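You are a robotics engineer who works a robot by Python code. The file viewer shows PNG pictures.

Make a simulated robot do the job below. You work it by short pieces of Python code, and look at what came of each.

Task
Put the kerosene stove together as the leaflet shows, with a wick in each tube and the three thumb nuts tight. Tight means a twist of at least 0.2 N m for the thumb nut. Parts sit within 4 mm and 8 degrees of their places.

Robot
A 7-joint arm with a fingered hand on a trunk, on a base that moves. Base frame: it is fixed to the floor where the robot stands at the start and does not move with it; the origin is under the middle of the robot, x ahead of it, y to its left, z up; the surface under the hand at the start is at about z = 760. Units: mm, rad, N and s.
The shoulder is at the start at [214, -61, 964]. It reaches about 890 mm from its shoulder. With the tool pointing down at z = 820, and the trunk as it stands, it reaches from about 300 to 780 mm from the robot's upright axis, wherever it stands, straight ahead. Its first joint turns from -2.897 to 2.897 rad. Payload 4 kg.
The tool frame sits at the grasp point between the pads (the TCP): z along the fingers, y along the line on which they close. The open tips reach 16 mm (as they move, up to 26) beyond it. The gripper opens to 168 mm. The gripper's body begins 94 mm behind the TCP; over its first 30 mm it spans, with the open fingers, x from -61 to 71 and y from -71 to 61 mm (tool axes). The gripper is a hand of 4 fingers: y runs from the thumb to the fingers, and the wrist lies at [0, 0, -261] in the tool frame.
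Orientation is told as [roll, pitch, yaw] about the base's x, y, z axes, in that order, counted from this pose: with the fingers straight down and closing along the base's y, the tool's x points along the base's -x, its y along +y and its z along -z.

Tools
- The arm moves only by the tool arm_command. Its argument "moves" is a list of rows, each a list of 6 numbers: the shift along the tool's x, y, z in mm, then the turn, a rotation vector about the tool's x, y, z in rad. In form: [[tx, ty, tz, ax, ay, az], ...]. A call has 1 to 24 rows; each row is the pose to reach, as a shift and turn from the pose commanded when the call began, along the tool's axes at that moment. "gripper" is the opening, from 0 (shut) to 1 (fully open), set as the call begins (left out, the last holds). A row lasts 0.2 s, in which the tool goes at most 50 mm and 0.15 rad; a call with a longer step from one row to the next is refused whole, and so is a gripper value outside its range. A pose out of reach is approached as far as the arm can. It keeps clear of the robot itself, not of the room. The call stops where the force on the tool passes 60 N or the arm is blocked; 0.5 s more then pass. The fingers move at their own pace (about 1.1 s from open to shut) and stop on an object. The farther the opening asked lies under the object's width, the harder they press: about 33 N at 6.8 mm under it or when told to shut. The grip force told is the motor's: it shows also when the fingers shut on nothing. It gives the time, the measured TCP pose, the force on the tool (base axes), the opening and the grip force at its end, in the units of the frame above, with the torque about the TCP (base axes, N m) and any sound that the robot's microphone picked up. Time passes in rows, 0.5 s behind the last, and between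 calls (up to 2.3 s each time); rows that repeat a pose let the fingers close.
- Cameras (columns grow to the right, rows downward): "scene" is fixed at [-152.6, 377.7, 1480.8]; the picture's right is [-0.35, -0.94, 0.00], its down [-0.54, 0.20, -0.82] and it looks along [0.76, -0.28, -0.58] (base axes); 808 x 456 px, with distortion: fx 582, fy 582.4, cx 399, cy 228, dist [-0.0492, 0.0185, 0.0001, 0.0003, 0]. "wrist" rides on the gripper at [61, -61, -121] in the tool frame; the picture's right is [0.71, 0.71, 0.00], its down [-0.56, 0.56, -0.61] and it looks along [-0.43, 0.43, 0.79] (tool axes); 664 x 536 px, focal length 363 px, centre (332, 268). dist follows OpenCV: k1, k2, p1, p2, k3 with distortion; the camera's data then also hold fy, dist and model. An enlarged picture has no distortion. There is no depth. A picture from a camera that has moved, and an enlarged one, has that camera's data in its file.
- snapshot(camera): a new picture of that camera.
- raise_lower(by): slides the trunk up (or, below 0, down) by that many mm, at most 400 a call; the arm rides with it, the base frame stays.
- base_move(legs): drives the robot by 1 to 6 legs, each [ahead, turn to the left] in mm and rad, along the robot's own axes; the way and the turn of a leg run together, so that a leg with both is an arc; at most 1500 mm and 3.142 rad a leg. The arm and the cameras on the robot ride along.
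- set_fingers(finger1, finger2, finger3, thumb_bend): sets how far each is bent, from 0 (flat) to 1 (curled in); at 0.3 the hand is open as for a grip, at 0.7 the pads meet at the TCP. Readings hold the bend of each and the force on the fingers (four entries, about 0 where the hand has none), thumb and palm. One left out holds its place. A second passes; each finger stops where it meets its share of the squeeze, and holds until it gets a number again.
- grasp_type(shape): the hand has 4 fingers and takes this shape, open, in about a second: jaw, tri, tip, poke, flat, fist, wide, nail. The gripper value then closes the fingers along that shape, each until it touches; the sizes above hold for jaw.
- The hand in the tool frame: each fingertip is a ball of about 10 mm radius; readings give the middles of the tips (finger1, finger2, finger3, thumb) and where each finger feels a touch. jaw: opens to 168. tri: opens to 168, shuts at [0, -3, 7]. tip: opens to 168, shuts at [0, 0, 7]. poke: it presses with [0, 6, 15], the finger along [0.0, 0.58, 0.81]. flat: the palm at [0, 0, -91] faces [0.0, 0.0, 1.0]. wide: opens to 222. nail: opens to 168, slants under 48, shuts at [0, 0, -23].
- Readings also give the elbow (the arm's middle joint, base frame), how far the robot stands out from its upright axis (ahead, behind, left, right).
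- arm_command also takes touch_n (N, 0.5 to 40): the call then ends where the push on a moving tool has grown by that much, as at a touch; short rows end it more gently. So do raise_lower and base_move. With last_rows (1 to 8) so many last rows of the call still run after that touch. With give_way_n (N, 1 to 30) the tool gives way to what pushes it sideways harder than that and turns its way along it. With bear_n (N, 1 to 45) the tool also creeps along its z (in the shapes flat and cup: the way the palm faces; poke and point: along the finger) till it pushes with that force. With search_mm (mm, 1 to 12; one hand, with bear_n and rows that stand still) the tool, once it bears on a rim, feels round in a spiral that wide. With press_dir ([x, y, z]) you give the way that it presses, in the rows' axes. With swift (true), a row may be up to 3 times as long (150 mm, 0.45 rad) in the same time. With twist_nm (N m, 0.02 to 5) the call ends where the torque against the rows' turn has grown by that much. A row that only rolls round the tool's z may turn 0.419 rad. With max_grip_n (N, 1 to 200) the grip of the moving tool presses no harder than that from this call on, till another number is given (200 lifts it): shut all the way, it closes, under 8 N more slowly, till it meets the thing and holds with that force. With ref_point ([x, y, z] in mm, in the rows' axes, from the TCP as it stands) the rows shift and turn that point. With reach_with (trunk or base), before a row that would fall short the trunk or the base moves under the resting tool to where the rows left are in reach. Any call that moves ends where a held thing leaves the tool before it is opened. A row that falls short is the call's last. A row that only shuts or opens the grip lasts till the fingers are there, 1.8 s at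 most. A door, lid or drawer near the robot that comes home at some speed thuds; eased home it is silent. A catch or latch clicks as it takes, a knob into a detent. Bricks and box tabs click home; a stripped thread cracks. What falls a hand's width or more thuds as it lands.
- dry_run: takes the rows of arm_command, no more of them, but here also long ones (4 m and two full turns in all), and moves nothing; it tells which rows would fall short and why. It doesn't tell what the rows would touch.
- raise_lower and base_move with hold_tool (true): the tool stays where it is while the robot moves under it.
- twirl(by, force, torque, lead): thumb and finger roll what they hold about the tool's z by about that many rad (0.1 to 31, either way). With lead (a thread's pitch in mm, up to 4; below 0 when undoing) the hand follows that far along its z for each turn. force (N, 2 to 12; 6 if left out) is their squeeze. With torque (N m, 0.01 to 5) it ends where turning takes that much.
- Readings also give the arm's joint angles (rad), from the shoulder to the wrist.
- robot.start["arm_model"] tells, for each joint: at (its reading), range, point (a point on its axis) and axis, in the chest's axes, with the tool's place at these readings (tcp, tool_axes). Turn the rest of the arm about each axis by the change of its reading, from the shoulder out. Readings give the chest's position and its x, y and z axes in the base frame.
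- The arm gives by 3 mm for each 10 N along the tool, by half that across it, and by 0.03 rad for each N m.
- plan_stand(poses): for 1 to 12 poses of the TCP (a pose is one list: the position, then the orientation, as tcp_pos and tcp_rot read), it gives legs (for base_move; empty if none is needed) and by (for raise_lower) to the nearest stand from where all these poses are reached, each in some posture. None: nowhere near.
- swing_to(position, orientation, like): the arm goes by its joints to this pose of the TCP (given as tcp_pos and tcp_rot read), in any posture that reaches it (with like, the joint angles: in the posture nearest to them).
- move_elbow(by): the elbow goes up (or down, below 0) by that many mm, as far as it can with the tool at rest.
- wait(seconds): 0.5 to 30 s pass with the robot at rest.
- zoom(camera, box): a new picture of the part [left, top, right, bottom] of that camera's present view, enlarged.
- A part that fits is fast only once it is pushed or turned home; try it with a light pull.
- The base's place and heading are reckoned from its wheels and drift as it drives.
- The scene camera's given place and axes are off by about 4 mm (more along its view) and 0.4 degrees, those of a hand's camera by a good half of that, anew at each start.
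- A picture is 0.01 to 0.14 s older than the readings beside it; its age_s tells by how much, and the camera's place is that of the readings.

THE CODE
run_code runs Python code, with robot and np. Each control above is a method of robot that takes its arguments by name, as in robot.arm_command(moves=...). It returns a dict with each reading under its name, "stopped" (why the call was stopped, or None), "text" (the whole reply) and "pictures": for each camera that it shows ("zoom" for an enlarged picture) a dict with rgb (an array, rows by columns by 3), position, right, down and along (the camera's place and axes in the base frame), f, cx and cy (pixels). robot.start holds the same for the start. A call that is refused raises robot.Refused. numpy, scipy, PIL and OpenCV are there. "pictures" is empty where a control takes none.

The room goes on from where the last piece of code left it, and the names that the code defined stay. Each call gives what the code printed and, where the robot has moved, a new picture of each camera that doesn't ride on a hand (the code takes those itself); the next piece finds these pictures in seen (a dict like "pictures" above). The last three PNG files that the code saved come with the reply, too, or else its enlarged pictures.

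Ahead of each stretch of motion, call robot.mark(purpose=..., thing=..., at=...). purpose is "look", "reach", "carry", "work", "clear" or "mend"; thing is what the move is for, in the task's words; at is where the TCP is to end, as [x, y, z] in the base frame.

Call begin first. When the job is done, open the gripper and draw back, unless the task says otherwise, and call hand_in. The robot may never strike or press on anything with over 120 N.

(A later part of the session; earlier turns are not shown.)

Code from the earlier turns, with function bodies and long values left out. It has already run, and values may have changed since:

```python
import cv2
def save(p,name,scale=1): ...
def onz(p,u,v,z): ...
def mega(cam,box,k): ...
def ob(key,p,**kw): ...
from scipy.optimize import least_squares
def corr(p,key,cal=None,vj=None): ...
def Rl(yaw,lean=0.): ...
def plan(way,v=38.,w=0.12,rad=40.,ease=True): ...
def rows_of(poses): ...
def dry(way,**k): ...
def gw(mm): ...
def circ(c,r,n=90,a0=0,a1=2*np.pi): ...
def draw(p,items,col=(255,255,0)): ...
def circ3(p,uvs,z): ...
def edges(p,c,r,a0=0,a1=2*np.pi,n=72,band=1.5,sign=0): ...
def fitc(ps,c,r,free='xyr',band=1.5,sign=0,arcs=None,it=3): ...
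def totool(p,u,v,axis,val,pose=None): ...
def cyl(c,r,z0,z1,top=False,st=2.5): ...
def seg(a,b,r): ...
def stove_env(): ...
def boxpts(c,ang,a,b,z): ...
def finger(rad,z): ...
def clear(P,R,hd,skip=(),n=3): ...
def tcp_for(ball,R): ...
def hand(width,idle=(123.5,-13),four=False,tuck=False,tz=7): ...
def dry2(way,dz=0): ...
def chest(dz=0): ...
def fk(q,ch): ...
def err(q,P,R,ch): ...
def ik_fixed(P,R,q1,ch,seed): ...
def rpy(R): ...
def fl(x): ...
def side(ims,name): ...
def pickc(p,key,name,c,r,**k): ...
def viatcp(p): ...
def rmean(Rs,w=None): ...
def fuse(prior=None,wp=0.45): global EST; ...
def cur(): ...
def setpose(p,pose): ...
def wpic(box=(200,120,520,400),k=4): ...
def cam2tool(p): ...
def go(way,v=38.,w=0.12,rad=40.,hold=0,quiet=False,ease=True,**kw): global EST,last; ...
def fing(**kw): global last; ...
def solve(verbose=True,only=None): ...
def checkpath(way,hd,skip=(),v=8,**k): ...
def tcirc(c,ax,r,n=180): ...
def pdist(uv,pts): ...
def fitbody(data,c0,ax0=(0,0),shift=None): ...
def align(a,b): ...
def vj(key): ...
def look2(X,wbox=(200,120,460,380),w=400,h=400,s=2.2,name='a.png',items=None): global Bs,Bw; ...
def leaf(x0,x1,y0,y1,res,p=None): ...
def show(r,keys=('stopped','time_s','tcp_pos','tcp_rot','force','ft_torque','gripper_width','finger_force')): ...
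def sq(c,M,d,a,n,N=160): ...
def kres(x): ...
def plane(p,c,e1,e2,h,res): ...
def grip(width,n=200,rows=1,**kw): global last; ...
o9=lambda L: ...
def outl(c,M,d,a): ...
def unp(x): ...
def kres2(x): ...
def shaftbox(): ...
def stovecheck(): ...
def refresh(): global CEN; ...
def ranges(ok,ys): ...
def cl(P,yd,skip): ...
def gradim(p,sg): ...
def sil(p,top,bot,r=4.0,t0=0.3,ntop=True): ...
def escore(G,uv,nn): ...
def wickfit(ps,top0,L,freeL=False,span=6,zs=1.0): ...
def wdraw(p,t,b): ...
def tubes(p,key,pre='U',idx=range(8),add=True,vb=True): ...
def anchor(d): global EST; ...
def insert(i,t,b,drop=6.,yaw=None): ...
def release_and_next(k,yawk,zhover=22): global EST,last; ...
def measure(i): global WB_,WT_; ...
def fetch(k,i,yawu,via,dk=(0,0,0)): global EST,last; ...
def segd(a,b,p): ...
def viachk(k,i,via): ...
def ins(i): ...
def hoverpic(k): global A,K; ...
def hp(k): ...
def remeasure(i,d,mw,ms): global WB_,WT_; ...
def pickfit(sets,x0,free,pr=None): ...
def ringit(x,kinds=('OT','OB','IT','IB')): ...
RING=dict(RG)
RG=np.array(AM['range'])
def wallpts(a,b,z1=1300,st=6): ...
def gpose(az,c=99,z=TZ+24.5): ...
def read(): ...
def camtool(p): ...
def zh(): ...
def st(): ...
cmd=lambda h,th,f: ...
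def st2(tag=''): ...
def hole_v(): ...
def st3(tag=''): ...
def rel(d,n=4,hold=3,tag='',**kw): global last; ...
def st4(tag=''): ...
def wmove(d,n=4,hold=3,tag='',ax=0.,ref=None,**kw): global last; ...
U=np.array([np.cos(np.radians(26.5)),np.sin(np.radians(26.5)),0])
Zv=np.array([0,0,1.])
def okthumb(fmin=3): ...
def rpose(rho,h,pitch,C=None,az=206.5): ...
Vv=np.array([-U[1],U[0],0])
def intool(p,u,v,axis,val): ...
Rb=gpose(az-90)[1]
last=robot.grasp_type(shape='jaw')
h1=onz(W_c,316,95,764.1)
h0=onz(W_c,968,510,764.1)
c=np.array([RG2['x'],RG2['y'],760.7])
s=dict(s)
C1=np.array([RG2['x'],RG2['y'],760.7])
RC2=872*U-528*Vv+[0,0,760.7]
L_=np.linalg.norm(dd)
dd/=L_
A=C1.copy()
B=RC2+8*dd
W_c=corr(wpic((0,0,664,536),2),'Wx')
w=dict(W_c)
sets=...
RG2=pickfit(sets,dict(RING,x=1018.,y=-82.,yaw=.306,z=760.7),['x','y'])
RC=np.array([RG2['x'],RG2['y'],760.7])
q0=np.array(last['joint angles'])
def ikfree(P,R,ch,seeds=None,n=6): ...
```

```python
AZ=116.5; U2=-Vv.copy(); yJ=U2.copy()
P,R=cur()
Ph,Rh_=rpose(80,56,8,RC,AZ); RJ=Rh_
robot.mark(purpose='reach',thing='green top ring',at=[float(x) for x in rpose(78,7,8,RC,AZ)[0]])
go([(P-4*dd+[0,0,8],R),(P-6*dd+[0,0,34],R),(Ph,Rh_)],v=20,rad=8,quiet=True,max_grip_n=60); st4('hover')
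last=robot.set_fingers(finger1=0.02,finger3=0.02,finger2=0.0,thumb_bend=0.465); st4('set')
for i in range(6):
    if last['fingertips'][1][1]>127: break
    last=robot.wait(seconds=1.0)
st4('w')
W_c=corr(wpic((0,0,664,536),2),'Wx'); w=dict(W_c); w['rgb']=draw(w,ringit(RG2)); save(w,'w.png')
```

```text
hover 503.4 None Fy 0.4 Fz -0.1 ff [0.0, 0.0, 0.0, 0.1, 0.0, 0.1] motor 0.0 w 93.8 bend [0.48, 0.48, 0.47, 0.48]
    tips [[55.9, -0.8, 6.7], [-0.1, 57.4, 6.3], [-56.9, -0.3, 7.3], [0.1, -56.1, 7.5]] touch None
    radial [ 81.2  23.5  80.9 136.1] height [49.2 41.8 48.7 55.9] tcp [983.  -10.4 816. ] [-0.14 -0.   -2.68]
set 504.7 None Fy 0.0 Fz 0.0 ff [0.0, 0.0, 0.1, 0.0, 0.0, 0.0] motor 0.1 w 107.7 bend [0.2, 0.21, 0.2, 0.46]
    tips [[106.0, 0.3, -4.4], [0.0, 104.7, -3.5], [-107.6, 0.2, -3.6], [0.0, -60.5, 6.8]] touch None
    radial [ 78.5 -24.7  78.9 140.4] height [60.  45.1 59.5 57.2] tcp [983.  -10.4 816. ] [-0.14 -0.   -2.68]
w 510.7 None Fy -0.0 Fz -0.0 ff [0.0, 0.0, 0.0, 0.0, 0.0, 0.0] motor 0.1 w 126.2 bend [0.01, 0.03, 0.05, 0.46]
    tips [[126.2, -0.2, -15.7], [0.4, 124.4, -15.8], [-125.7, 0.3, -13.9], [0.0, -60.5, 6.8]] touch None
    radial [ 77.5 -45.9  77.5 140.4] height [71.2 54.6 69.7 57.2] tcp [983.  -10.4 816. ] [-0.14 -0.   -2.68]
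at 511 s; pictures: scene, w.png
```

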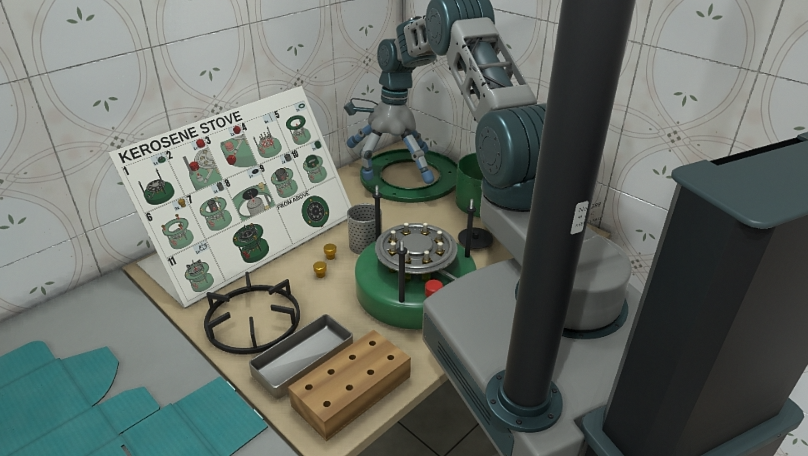

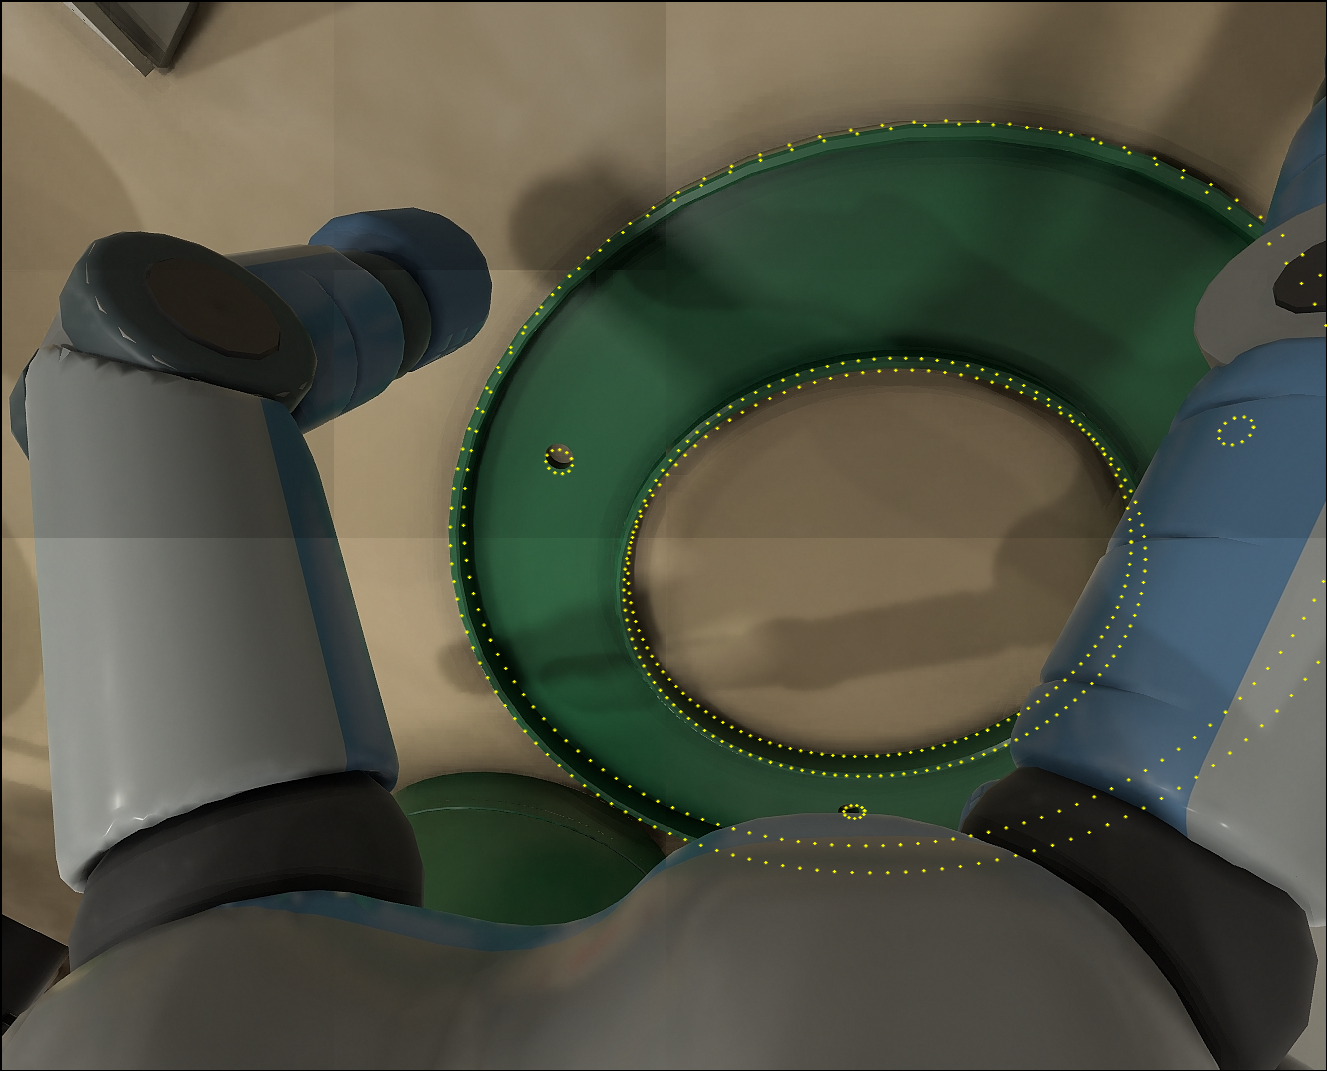

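```python
P,R=cur(); t=P+R@np.array([0,-60.5,6.8]); tgt=RC-136*U2; tgt[2]=760.2+12
go([(P+(tgt-t)*[1,1,.5],R),(P+tgt-t,R)],v=8,rad=3,hold=1,quiet=True); st4('near')
wmove([0,0,-4],n=3,hold=2,tag='down')
wmove(12*U2,n=5,hold=2,tag='push12')
```

```text
near 512.8 None Fy -0.7 Fz 1.8 ff [0.0, 0.5, 0.1, 0.0, 0.0, 0.1] motor 0.5 w 126.2 bend [0.01, 0.0, 0.05, 0.46]
    tips [[126.2, -0.2, -15.7], [0.4, 127.7, -15.5], [-125.7, 0.3, -13.9], [0.0, -60.5, 6.8]] touch [None, [0.0, 129.5, -8.0], None, None]
    radial [ 73.4 -53.7  72.3 135.8] height [25.8  8.4 24.2 11.8] tcp [984.8 -14.7 770.5] [-0.14 -0.   -2.68]
down 514.4 None Fy 0.2 Fz 5.4 ff [0.0, 0.5, 0.0, 0.0, 3.7, 0.0] motor 2.4 w 125.4 bend [0.01, 0.0, 0.05, 0.46]
    tips [[126.2, -0.2, -15.7], [0.7, 129.2, -19.6], [-125.7, 0.3, -13.9], [-0.6, -58.6, 5.8]] touch [None, [0.1, 131.0, -10.0], None, [-1.4, -63.2, 16.1]]
    radial [ 73.4 -55.8  72.3 133.7] height [24.1 10.4 21.6 10.2] tcp [984.9 -14.7 768.4] [-0.13  0.   -2.68]
push12 515.7 stopped in row 5: the force on the tool passed its Fy -2.5 Fz 3.2 ff [0.1, 1.9, 0.1, 0.1, 1.6, 0.1] motor 1.6 w 124.7 bend [0.02, 0.06, 0.05, 0.47]
    tips [[126.2, -0.2, -15.7], [-0.9, 122.9, -12.6], [-125.7, 0.3, -13.9], [-0.9, -58.3, 5.8]] touch [None, [0.0, 123.5, -5.3], None, [0.0, -59.3, 13.2]]
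    radial [ 68.7 -53.6  67.6 128.5] height [25.2  7.9 23.1 10.4] tcp [987.7 -18.8 769.7] [-0.12  0.   -2.68]
at 516 s; hardest force stop 74 N; pictures: scene
```

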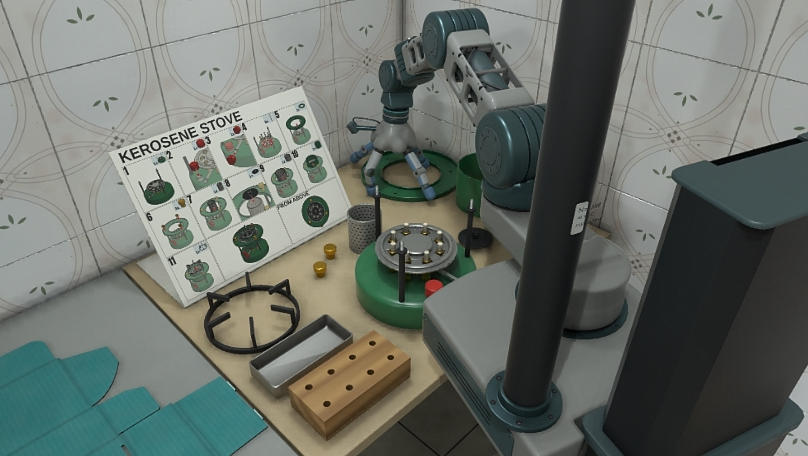

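```python
robot.mark(purpose='mend',thing='green top ring',at=[984.,-12.,808.])
wmove(-4*U2+2*Zv,n=2,hold=0,tag='off'); wmove(38*Zv,n=4,hold=0,tag='up')
last=robot.set_fingers(finger2=0.655,thumb_bend=0.7); st4('set')
for i in range(20):
    if last['fingertips'][1][1]<24 and last['fingertips'][3][1]>-13: break
    last=robot.wait(seconds=0.5); print(last['time_s'],last['fingertips'][1],last['fingertips'][3])
last=robot.set_fingers(thumb_bend=0.0); print(last['time_s'],last['fingertips'][1],last['fingertips'][3])
for i in range(12):
    if last['fingertips'][3][1]<-37: break
    last=robot.wait(seconds=0.5); print(last['time_s'],last['fingertips'][3])
last=robot.set_fingers(finger1=0.02); st4('freeze')
last=robot.wait(seconds=0.5); st4('w')
```

```text
off 516.4 stopped in row 2: the held thing left the tool; th Fy -1.7 Fz 1.0 ff [0.0, 1.0, 0.0, 0.0, 1.1, 0.2] motor 1.0 w 124.8 bend [0.02, 0.05, 0.05, 0.47]
    tips [[126.2, -0.2, -15.7], [-0.4, 123.5, -12.6], [-125.7, 0.3, -13.9], [-0.1, -56.9, 6.4]] touch [None, [0.6, 125.3, -5.1], None, [0.8, -51.1, 5.8]]
    radial [ 68.5 -54.3  67.7 127.1] height [25.3  7.8 23.3  9.8] tcp [987.4 -19.  769.8] [-0.12  0.   -2.68]
up 517.5 None Fy -0.0 Fz 0.1 ff [0.0, 0.0, 0.0, 0.0, 0.0, 0.1] motor 0.1 w 124.7 bend [0.02, 0.08, 0.05, 0.47]
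    tips [[126.2, -0.2, -15.7], [0.3, 120.3, -10.9], [-125.7, 0.3, -13.9], [-0.1, -56.9, 6.4]] touch None
    radial [ 67.  -52.2  66.5 125.8] height [63.6 44.1 61.1 48.1] tcp [988.7 -19.9 807.9] [-0.12  0.   -2.68]
set 518.8 None Fy 0.0 Fz 0.1 ff [0.0, 0.0, 0.0, 0.1, 0.1, 0.1] motor 0.0 w 113.0 bend [0.02, 0.45, 0.05, 0.7]
    tips [[126.2, -0.2, -15.7], [-0.3, 60.7, 13.3], [-125.7, 0.3, -13.9], [-0.7, -8.1, 7.3]] touch None
    radial [67.   9.8 66.5 77.4] height [63.6 27.2 61.1 41.4] tcp [988.7 -19.9 807.9] [-0.12  0.   -2.68]
519.3 [0.2, 29.4, 9.8] [-0.7, -8.1, 7.3]
519.8 [0.2, 19.9, 7.5] [-0.7, -8.1, 7.3]
521.1 [0.2, 19.9, 7.5] [0.2, -117.9, -7.4]
freeze 522.1 None Fy 0.1 Fz 0.4 ff [0.1, 0.1, 0.1, 0.0, 0.1, 0.0] motor 0.0 w 163.3 bend [0.02, 0.65, 0.05, 0.0]
    tips [[126.2, -0.2, -15.7], [0.2, 19.9, 7.5], [-125.7, 0.3, -13.9], [0.2, -126.7, -15.2]] touch None
    radial [ 67.   49.7  66.5 192.5] height [63.6 37.8 61.1 77.9] tcp [988.7 -19.9 807.9] [-0.12  0.   -2.68]
w 522.6 None Fy -0.1 Fz 0.3 ff [0.0, 0.0, 0.0, 0.0, 0.0, 0.0] motor 0.0 w 163.3 bend [0.02, 0.65, 0.05, 0.0]
    tips [[126.2, -0.2, -15.7], [0.2, 19.9, 7.5], [-125.7, 0.3, -13.9], [0.2, -126.7, -15.2]] touch None
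    radial [ 67.   49.7  66.5 192.5] height [63.6 37.8 61.1 77.9] tcp [988.7 -19.9 807.9] [-0.12  0.   -2.68]
at 523 s; pictures: scene
```

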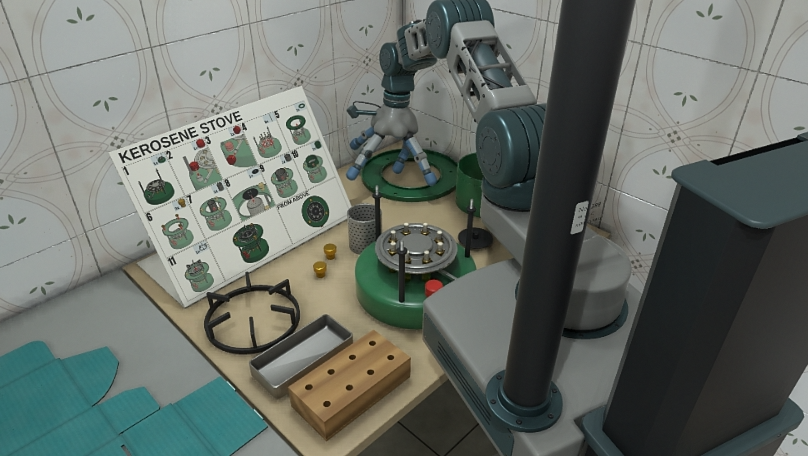

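```python
L2=mega('scene',[110,80,360,310],6) if False else None
a=robot.snapshot(camera='scene')['pictures']['scene']['rgb'].astype(float); b=robot.start['pictures']['scene']['rgb'].astype(float)
g=lambda im: cv2.cvtColor(im[130:260,150:335].astype(np.float32),cv2.COLOR_RGB2GRAY)
print('leaflet shift px',cv2.phaseCorrelate(g(a),g(b)))
last=robot.arm_command(moves=[[0,0,0,0,0,0]],max_grip_n=9)
last=robot.set_fingers(thumb_bend=0.7); print(last['time_s'],last['fingertips'][3])
pv=(last['time_s'],last['fingertips'][3][1])
for i in range(30):
    y=last['fingertips'][3][1]
    if y>-60: break
    last=robot.wait(seconds=0.5); print(last['time_s'],last['fingertips'][3])
last=robot.set_fingers(finger1=0.02); st4('freeze')
last=robot.wait(seconds=0.5); st4('w')
```

```text
leaflet shift px ((-0.014416204707444535, 0.4944376265864747), 0.8274833937486012)
524.2 [0.6, -91.9, 5.9]
524.7 [0.0, -73.7, 10.5]
525.2 [0.2, -56.6, 11.2]
freeze 526.6 None Fy 0.1 Fz -0.2 ff [0.1, 0.0, 0.0, 0.1, 0.0, 0.0] motor 0.1 w 116.6 bend [0.02, 0.65, 0.05, 0.65]
    tips [[126.2, -0.2, -15.7], [0.2, 19.9, 7.5], [-125.7, 0.3, -13.9], [-0.2, -28.9, 10.6]] touch None
    radial [67.  49.7 66.5 98.5] height [63.6 37.8 61.1 40.6] tcp [988.7 -19.9 807.9] [-0.12  0.   -2.68]
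w 527.1 None Fy -0.4 Fz 0.2 ff [0.1, 0.1, 0.0, 0.0, 0.0, 0.1] motor 0.2 w 114.6 bend [0.02, 0.65, 0.05, 0.68]
    tips [[126.2, -0.2, -15.7], [0.2, 19.9, 7.5], [-125.7, 0.3, -13.9], [-0.3, -18.7, 9.8]] touch None
    radial [67.  49.7 66.5 88.3] height [63.6 37.8 61.1 40.2] tcp [988.7 -19.9 807.9] [-0.12  0.   -2.68]
at 527 s; pictures: scene
```

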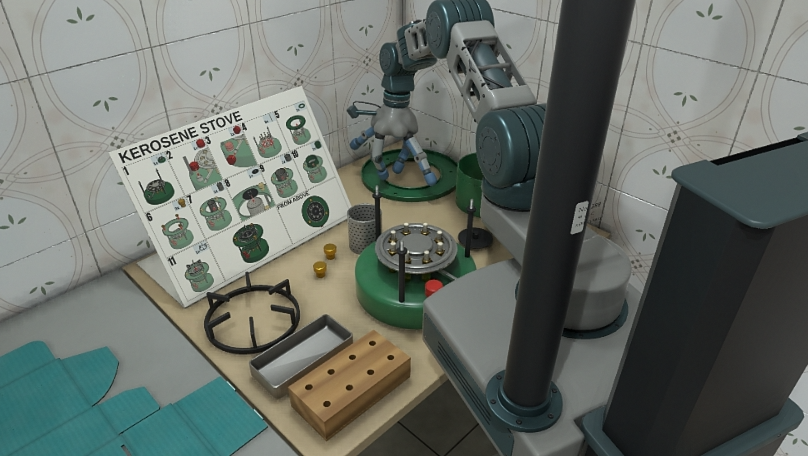

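```python
last=robot.arm_command(moves=[[0,0,0,0,0,0]],max_grip_n=40)
last=robot.set_fingers(thumb_bend=0.475); st4('thumb')
last=robot.set_fingers(finger2=0.84); last=robot.wait(seconds=0.5); st4('f2')
W_c=corr(wpic((0,0,664,536),2),'Wx')
x,e,n=fitc(W_c,[RC[0],RC[1],760.7],73.1,free='xy',band=3.0,arcs=[(np.radians(-160),np.radians(40))]); print(x,e,n)
w=dict(W_c); w['rgb']=draw(w,ringit(dict(RG2,x=x[0],y=x[1]))); save(w,'w.png')
z=corr(mega('scene',[330,90,480,215],6),'S'); save(z,'z.png',1.4)
```

```text
thumb 528.6 None Fy -0.1 Fz 0.0 ff [0.0, 0.1, 0.0, 0.0, 0.0, 0.0] motor 0.1 w 124.9 bend [0.02, 0.65, 0.05, 0.48]
    tips [[126.2, -0.2, -15.7], [0.2, 19.9, 7.5], [-125.7, 0.3, -13.9], [0.3, -56.7, 7.4]] touch None
    radial [ 67.   49.7  66.5 125.7] height [63.6 37.8 61.1 47.1] tcp [988.7 -19.9 807.9] [-0.12  0.   -2.68]
f2 530.1 None Fy 0.3 Fz -0.1 ff [0.0, 0.0, 0.0, 0.1, 0.0, 0.0] motor 0.1 w 125.0 bend [0.02, 0.84, 0.05, 0.48]
    tips [[126.2, -0.2, -15.7], [0.7, -13.3, -16.9], [-125.7, 0.3, -13.9], [0.3, -56.7, 7.4]] touch None
    radial [ 67.   79.7  66.5 125.7] height [63.6 66.  61.1 47.1] tcp [988.7 -19.9 807.9] [-0.12  0.   -2.68]
[1019.48  -84.69  760.7    73.1 ] 0.54 64
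at 530 s; pictures: scene, w.png, z.png
```

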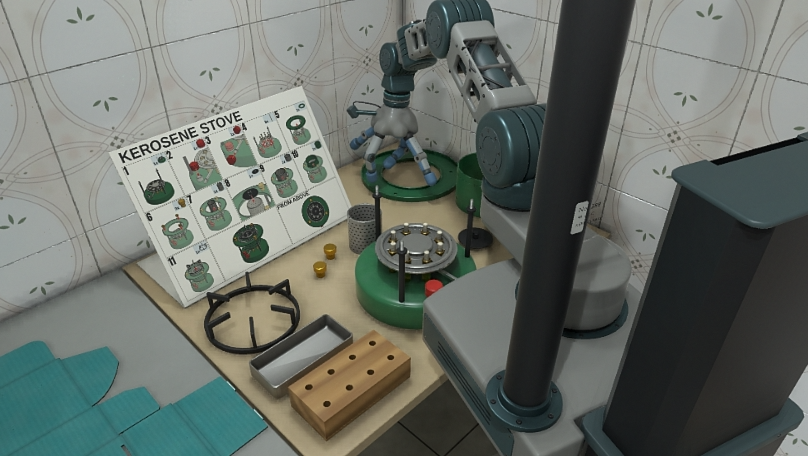

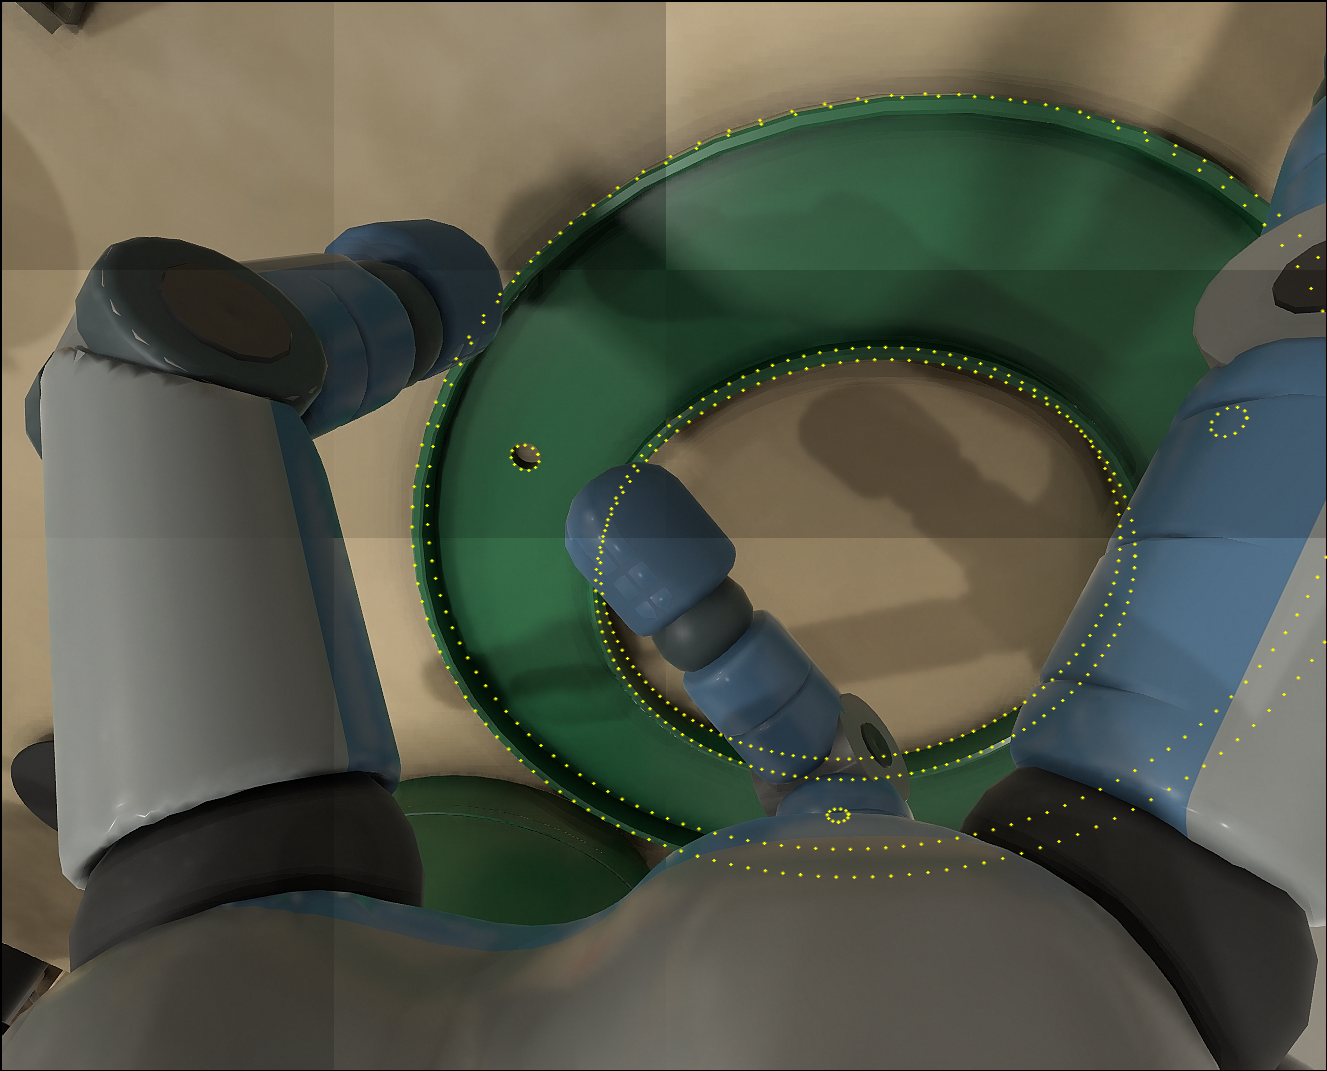

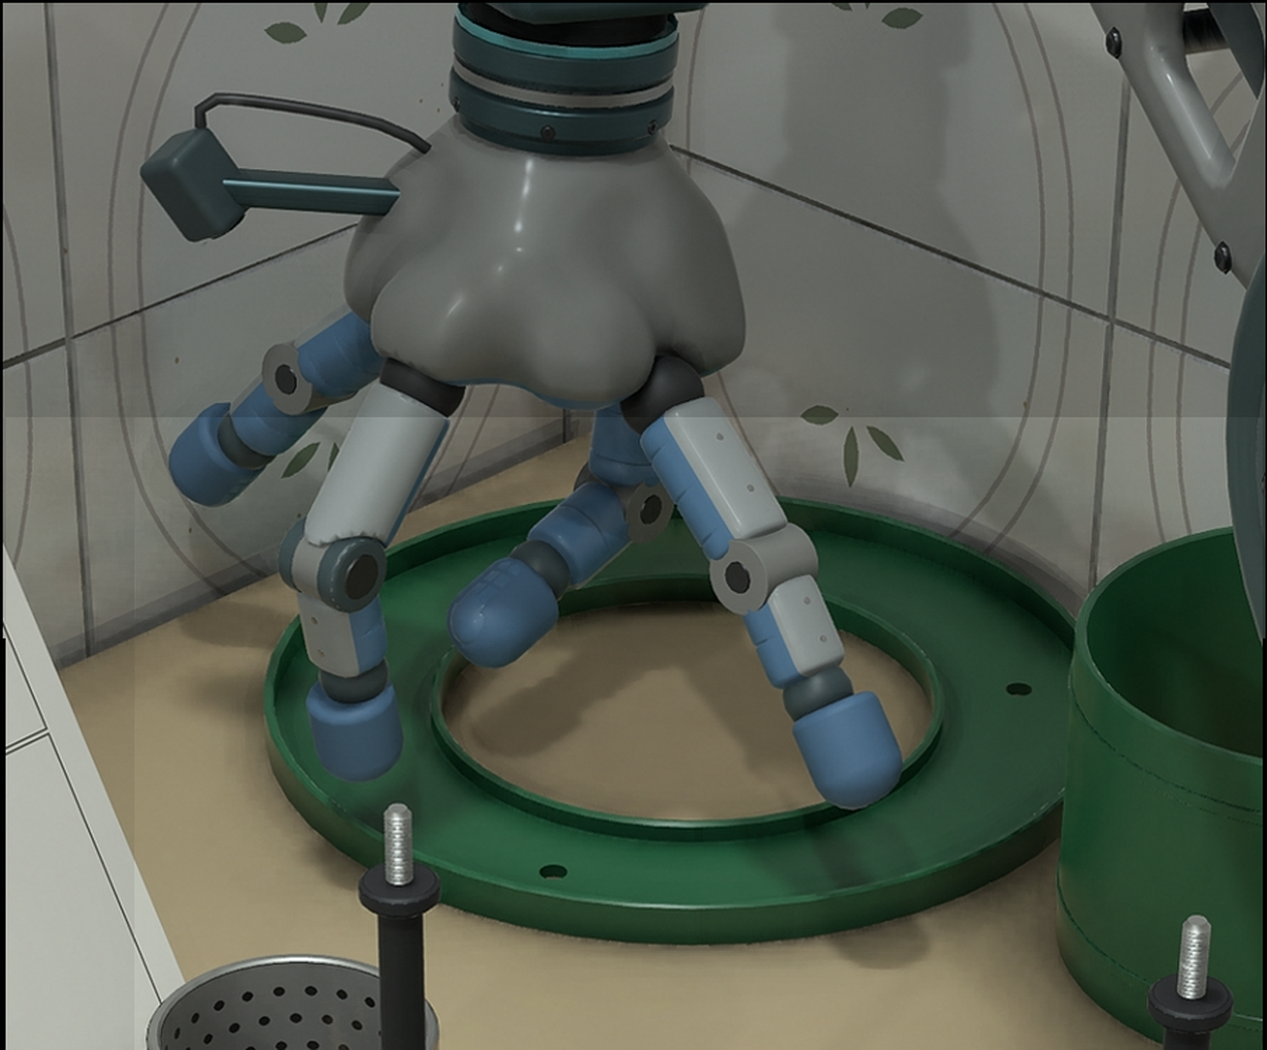

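```python
RC=np.array([1019.3,-84.3,760.7])
def tpose(rho,h,pitch,tip=(0,-57,7.2),az=None,C=None):
    P,R=rpose(rho,h,pitch,RC if C is None else C,AZ if az is None else az); return P-R@np.array(tip,float),R
robot.mark(purpose='reach',thing='green top ring',at=[float(x) for x in tpose(130,9,14)[0]])
go([tpose(136,36,14),tpose(135.5,12.5,14)],v=8,w=0.05,rad=3,hold=1,quiet=True,max_grip_n=9); st4('near')
wmove([0,0,-4.5],n=4,hold=2,tag='down',touch_n=2.5)
if not (last['touch'] and (last['touch'][1] or last['touch'][0] or last['touch'][2])) if last.get('touch') else True:
    wmove(8*U2,n=6,hold=2,tag='push8',touch_n=6)
```

```text
near 531.9 None Fy -0.7 Fz -0.8 ff [0.1, 0.0, 0.0, 0.1, 0.1, 0.0] motor 0.0 w 125.0 bend [0.02, 0.84, 0.05, 0.47]
    tips [[126.2, -0.2, -15.7], [0.7, -13.3, -16.9], [-125.7, 0.3, -13.9], [0.3, -56.7, 7.4]] touch None
    radial [ 75.4  87.8  75.3 135.8] height [20.4 25.3 19.7 12.3] tcp [983.9 -13.7 765.9] [-0.25 -0.01 -2.68]
down 533.6 None Fy 0.2 Fz 0.3 ff [0.0, 0.1, 0.0, 0.0, 0.7, 0.1] motor 0.5 w 125.0 bend [0.02, 0.84, 0.05, 0.47]
    tips [[126.2, -0.2, -15.7], [0.7, -13.3, -16.9], [-125.7, 0.3, -13.9], [-0.2, -59.0, 8.3]] touch [None, None, None, [3.8, -59.3, 17.1]]
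    radial [ 75.1  87.4  74.8 137.9] height [16.2 21.1 15.3  7.8] tcp [983.7 -14.2 761.6] [-0.25 -0.   -2.68]
push8 535.7 None Fy 0.2 Fz 0.9 ff [0.0, 0.1, 0.1, 0.1, 0.1, 0.0] motor 0.0 w 125.6 bend [0.02, 0.84, 0.05, 0.46]
    tips [[126.2, -0.2, -15.7], [0.7, -13.3, -16.9], [-125.7, 0.3, -13.9], [0.5, -60.0, 7.5]] touch None
    radial [ 68.6  80.9  68.4 132.2] height [15.9 20.8 15.1  8.5] tcp [986.3 -20.1 761.4] [-0.25 -0.   -2.68]
at 536 s; pictures: scene
```

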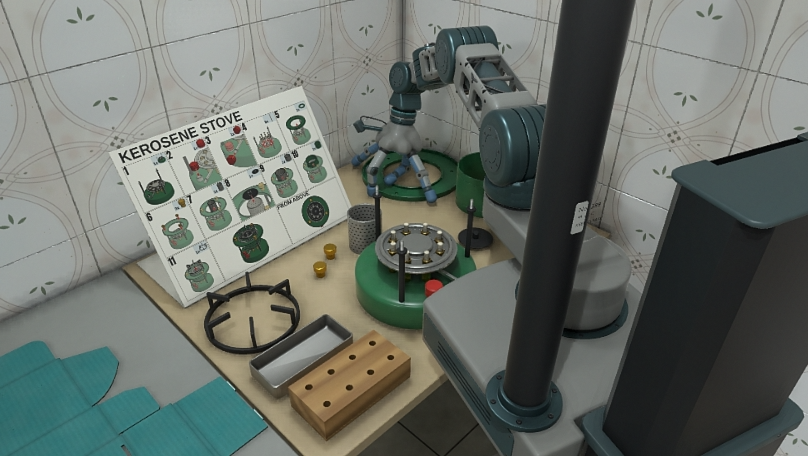

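```python
def Fp(): return float(-np.array(last.get('mean force') or last['force'])@yJ)
wmove(7*U2,n=6,hold=3,tag='push',touch_n=7)
if not last['stopped'] and Fp()<5.3:
    wmove(min(4.5,(6.2-Fp())/0.8)*U2,n=4,hold=3,tag='push',touch_n=6)
w=wpic((100,40,400,290),4); save(w,'w.png')
```

```text
push 538.1 None Fy -0.3 Fz 1.4 ff [0.1, 0.0, 0.0, 0.1, 1.0, 0.1] motor 0.0 w 125.1 bend [0.02, 0.84, 0.05, 0.47]
    tips [[126.2, -0.2, -15.7], [0.7, -13.3, -16.9], [-125.7, 0.3, -13.9], [-0.1, -58.3, 5.5]] touch [None, None, None, [1.8, -57.7, 13.1]]
    radial [ 61.5  73.9  61.5 123. ] height [16.1 21.  15.4 10.3] tcp [989.8 -26.2 761.6] [-0.25 -0.01 -2.68]
push 539.6 None Fy -4.8 Fz 2.2 ff [0.0, 0.0, 0.0, 0.0, 5.4, 0.0] motor 2.3 w 125.1 bend [0.02, 0.84, 0.05, 0.47]
    tips [[126.2, -0.2, -15.7], [0.7, -13.3, -16.9], [-125.7, 0.3, -13.9], [-0.3, -58.3, 6.1]] touch [None, None, None, [0.1, -54.9, 4.1]]
    radial [ 59.5  71.3  58.3 120.6] height [16.  20.9 15.3  9.6] tcp [990.3 -28.9 761.5] [-0.25 -0.01 -2.67]
at 540 s; pictures: scene, w.png
```

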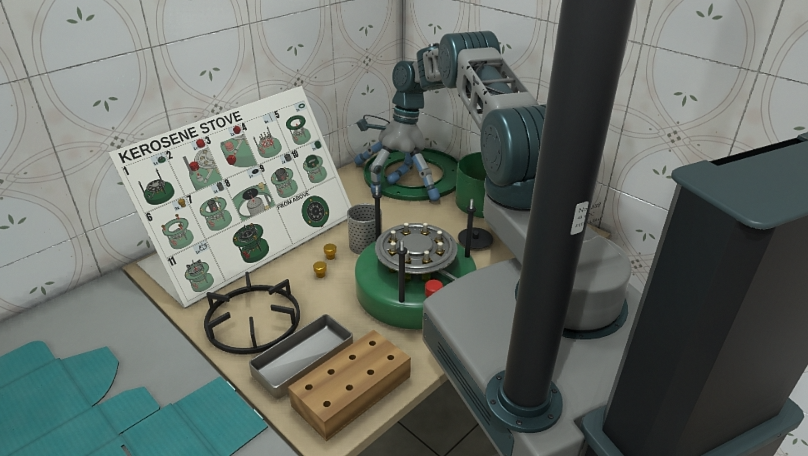

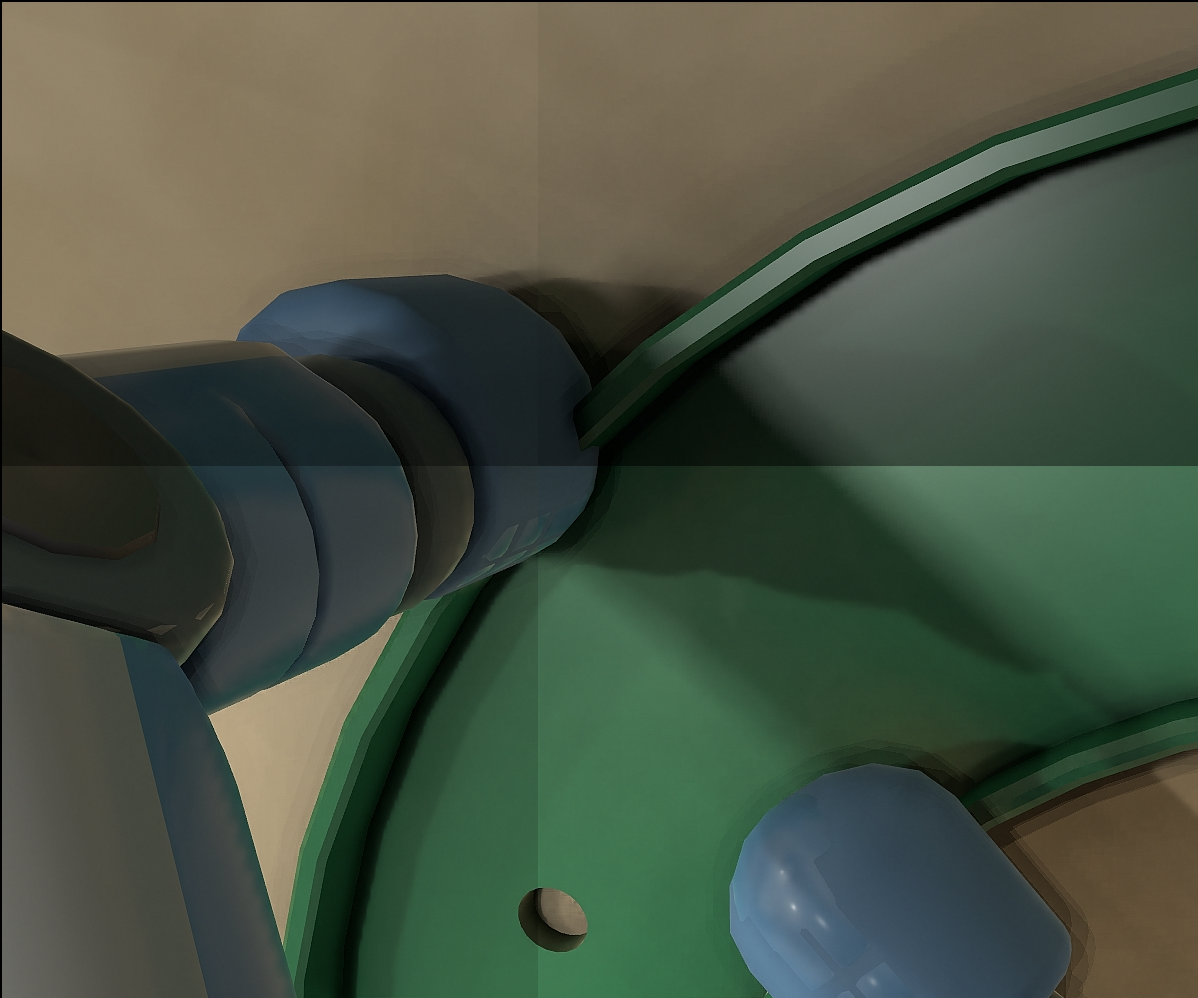

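```python
RC=RC+7.7*U2
robot.mark(purpose='work',thing='green top ring',at=[990.,-29.,790.])
wmove(2*U2+1*Zv,n=2,hold=0,tag='pre'); wmove(10*Zv,n=7,hold=3,tag='up11')
w=wpic((100,40,400,290),4); save(w,'w.png')
z=corr(mega('scene',[340,120,480,215],6),'S'); z['rgb']=draw(z,ringit(dict(RG2,x=RC[0],y=RC[1]))); save(z,'z.png',1.6)
```

```text
pre 540.5 None Fy -5.9 Fz 0.9 ff [0.1, 0.0, 0.0, 0.1, 6.1, 0.0] motor 3.0 w 125.9 bend [0.02, 0.84, 0.05, 0.46]
    tips [[126.2, -0.2, -15.7], [0.7, -13.3, -16.9], [-125.7, 0.3, -13.9], [-0.6, -60.2, 7.3]] touch [None, None, None, [0.6, -56.9, 4.5]]
    radial [ 65.   76.6  63.4 128. ] height [15.7 20.9 15.5  8.9] tcp [992.  -30.7 761.5] [-0.25 -0.01 -2.67]
up11 543.1 None Fy -7.3 Fz -1.5 ff [0.0, 0.0, 0.0, 0.0, 7.5, 0.0] motor 4.4 w 125.0 bend [0.02, 0.84, 0.05, 0.47]
    tips [[126.2, -0.2, -15.7], [0.7, -13.3, -16.9], [-125.7, 0.3, -13.9], [-0.2, -58.5, 7.6]] touch [None, None, None, [0.6, -53.9, 5.4]]
    radial [ 66.8  78.3  65.  128.1] height [25.7 31.1 25.9 18.2] tcp [991.4 -29.1 771.7] [-0.24 -0.01 -2.67]
at 543 s; pictures: scene, w.png, z.png
```

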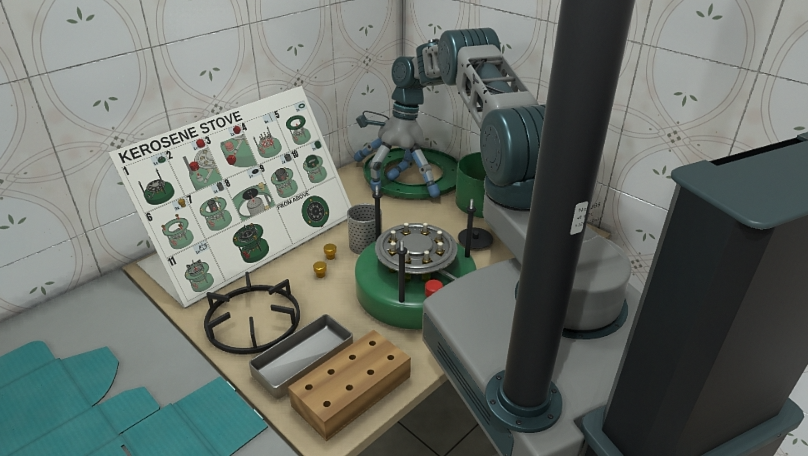

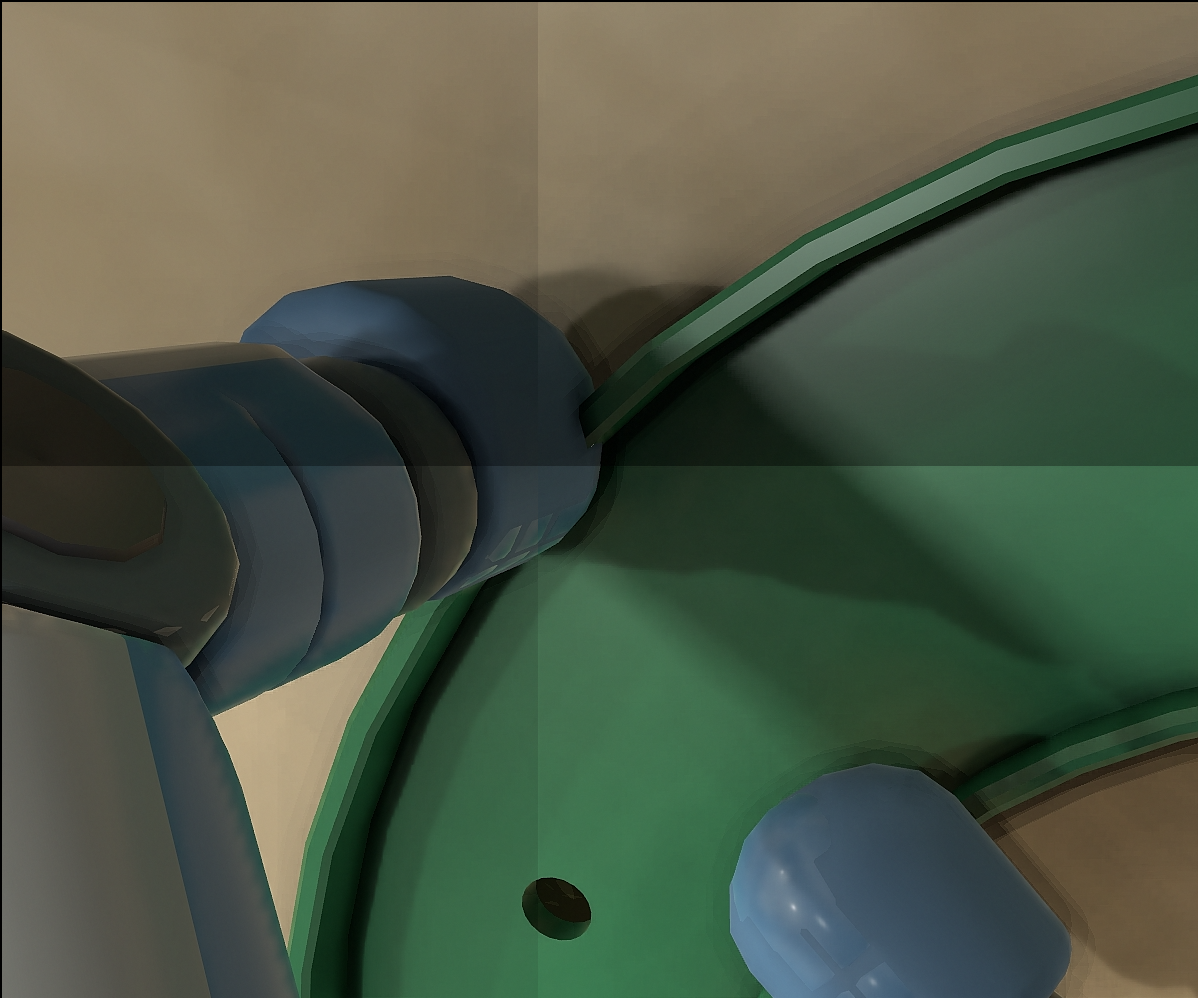

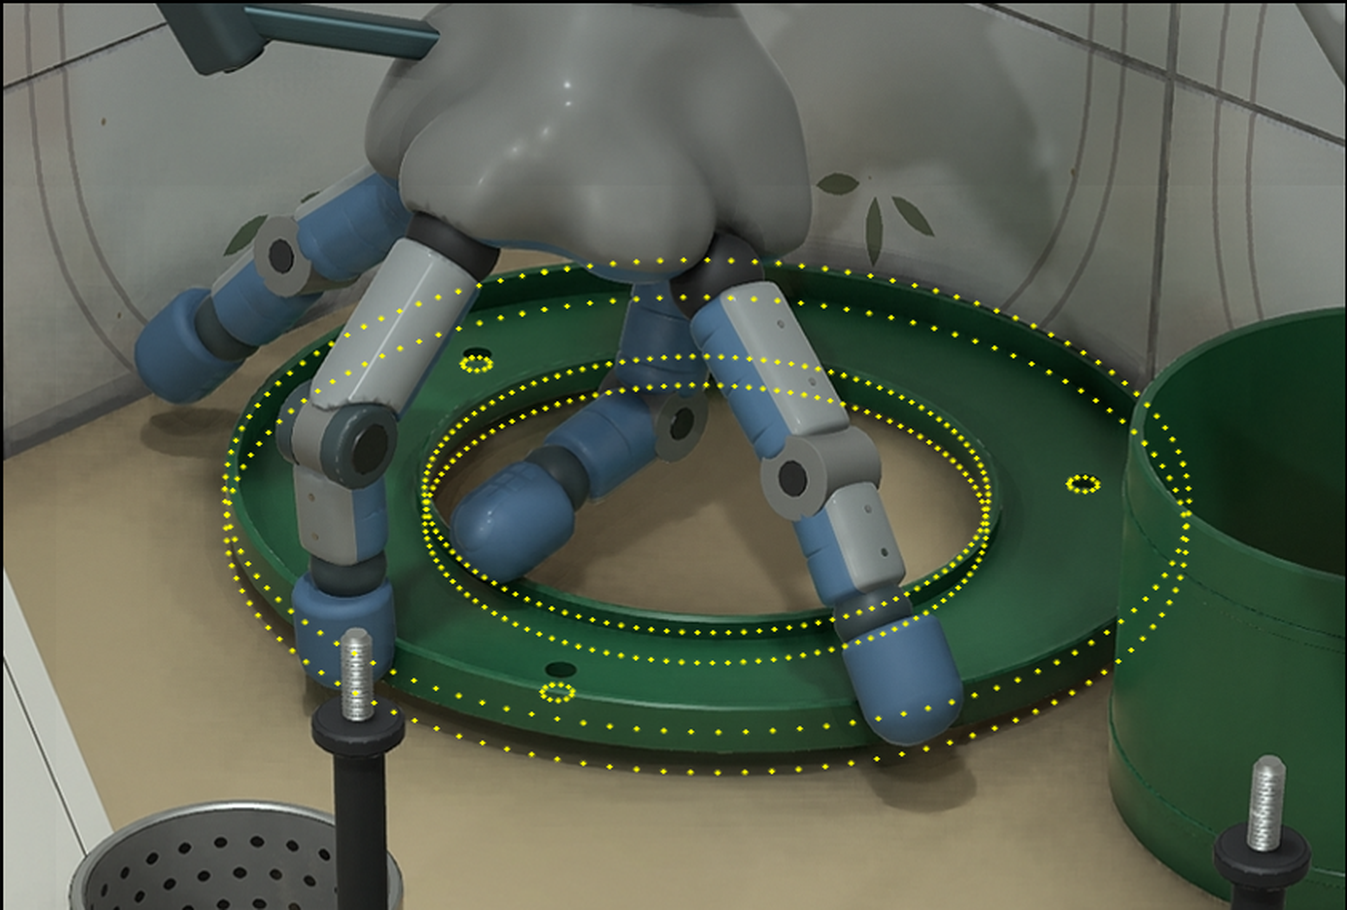

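```python
REF=[0,-56.5,7.]
def step(dz,dpitch,tag,n=6,Ft=6.8):
    dF=Ft-Fp(); c=float(np.clip(dF/1.0,-1.5,1.5)) if abs(dF)>0.6 else 0.
    wmove(dz*Zv+c*U2,n=n,hold=2,tag=tag,ax=np.radians(dpitch),ref=REF)
    return okthumb(3.5) and not last['stopped'] and Fp()<9.5
for i in range(3):
    if not step(5.5,-7.3,f'back{i}'): break
w=wpic((100,40,400,290),4); save(w,'w.png')
z=corr(mega('scene',[340,120,480,215],6),'S'); z['rgb']=draw(z,ringit(dict(RG2,x=RC[0],y=RC[1]))); save(z,'z.png',1.6)
```

```text
back0 545.2 None Fy -6.9 Fz -1.3 ff [0.0, 0.1, 0.0, 0.0, 6.5, 0.0] motor 3.2 w 125.4 bend [0.02, 0.84, 0.05, 0.47]
    tips [[126.2, -0.2, -15.7], [0.7, -13.3, -16.9], [-125.7, 0.3, -13.9], [-0.2, -58.5, 7.6]] touch [None, None, None, [-0.8, -54.4, 7.1]]
    radial [ 68.7  80.8  66.7 128.5] height [38.5 41.1 36.4 22.1] tcp [992.2 -28.7 783. ] [-0.12  0.   -2.67]
back1 547.3 None Fy -6.8 Fz -1.3 ff [0.0, 0.1, 0.1, 0.0, 6.4, 0.0] motor 2.9 w 125.4 bend [0.02, 0.84, 0.05, 0.47]
    tips [[126.2, -0.2, -15.7], [0.7, -13.3, -16.9], [-125.7, 0.3, -13.9], [-0.2, -58.5, 7.6]] touch [None, None, None, [0.2, -54.3, 7.1]]
    radial [ 71.1  83.2  68.5 128.2] height [51.7 52.9 50.2 28. ] tcp [991.4 -28.9 796.3] [ 0.01 -0.   -2.67]
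back2 549.0 None Fy -5.2 Fz -0.8 ff [0.0, 0.0, 0.0, 0.0, 5.2, 0.1] motor 2.3 w 125.3 bend [0.02, 0.84, 0.05, 0.47]
    tips [[126.2, -0.2, -15.7], [0.7, -13.3, -16.9], [-125.7, 0.3, -13.9], [-0.2, -58.5, 7.6]] touch [None, None, None, [0.1, -54.7, 8.5]]
    radial [ 73.8  86.2  71.5 127.8] height [64.4 63.9 62.8 33.7] tcp [991.9 -27.5 809.1] [ 0.13 -0.   -2.67]
at 549 s; pictures: scene, w.png, z.png
```

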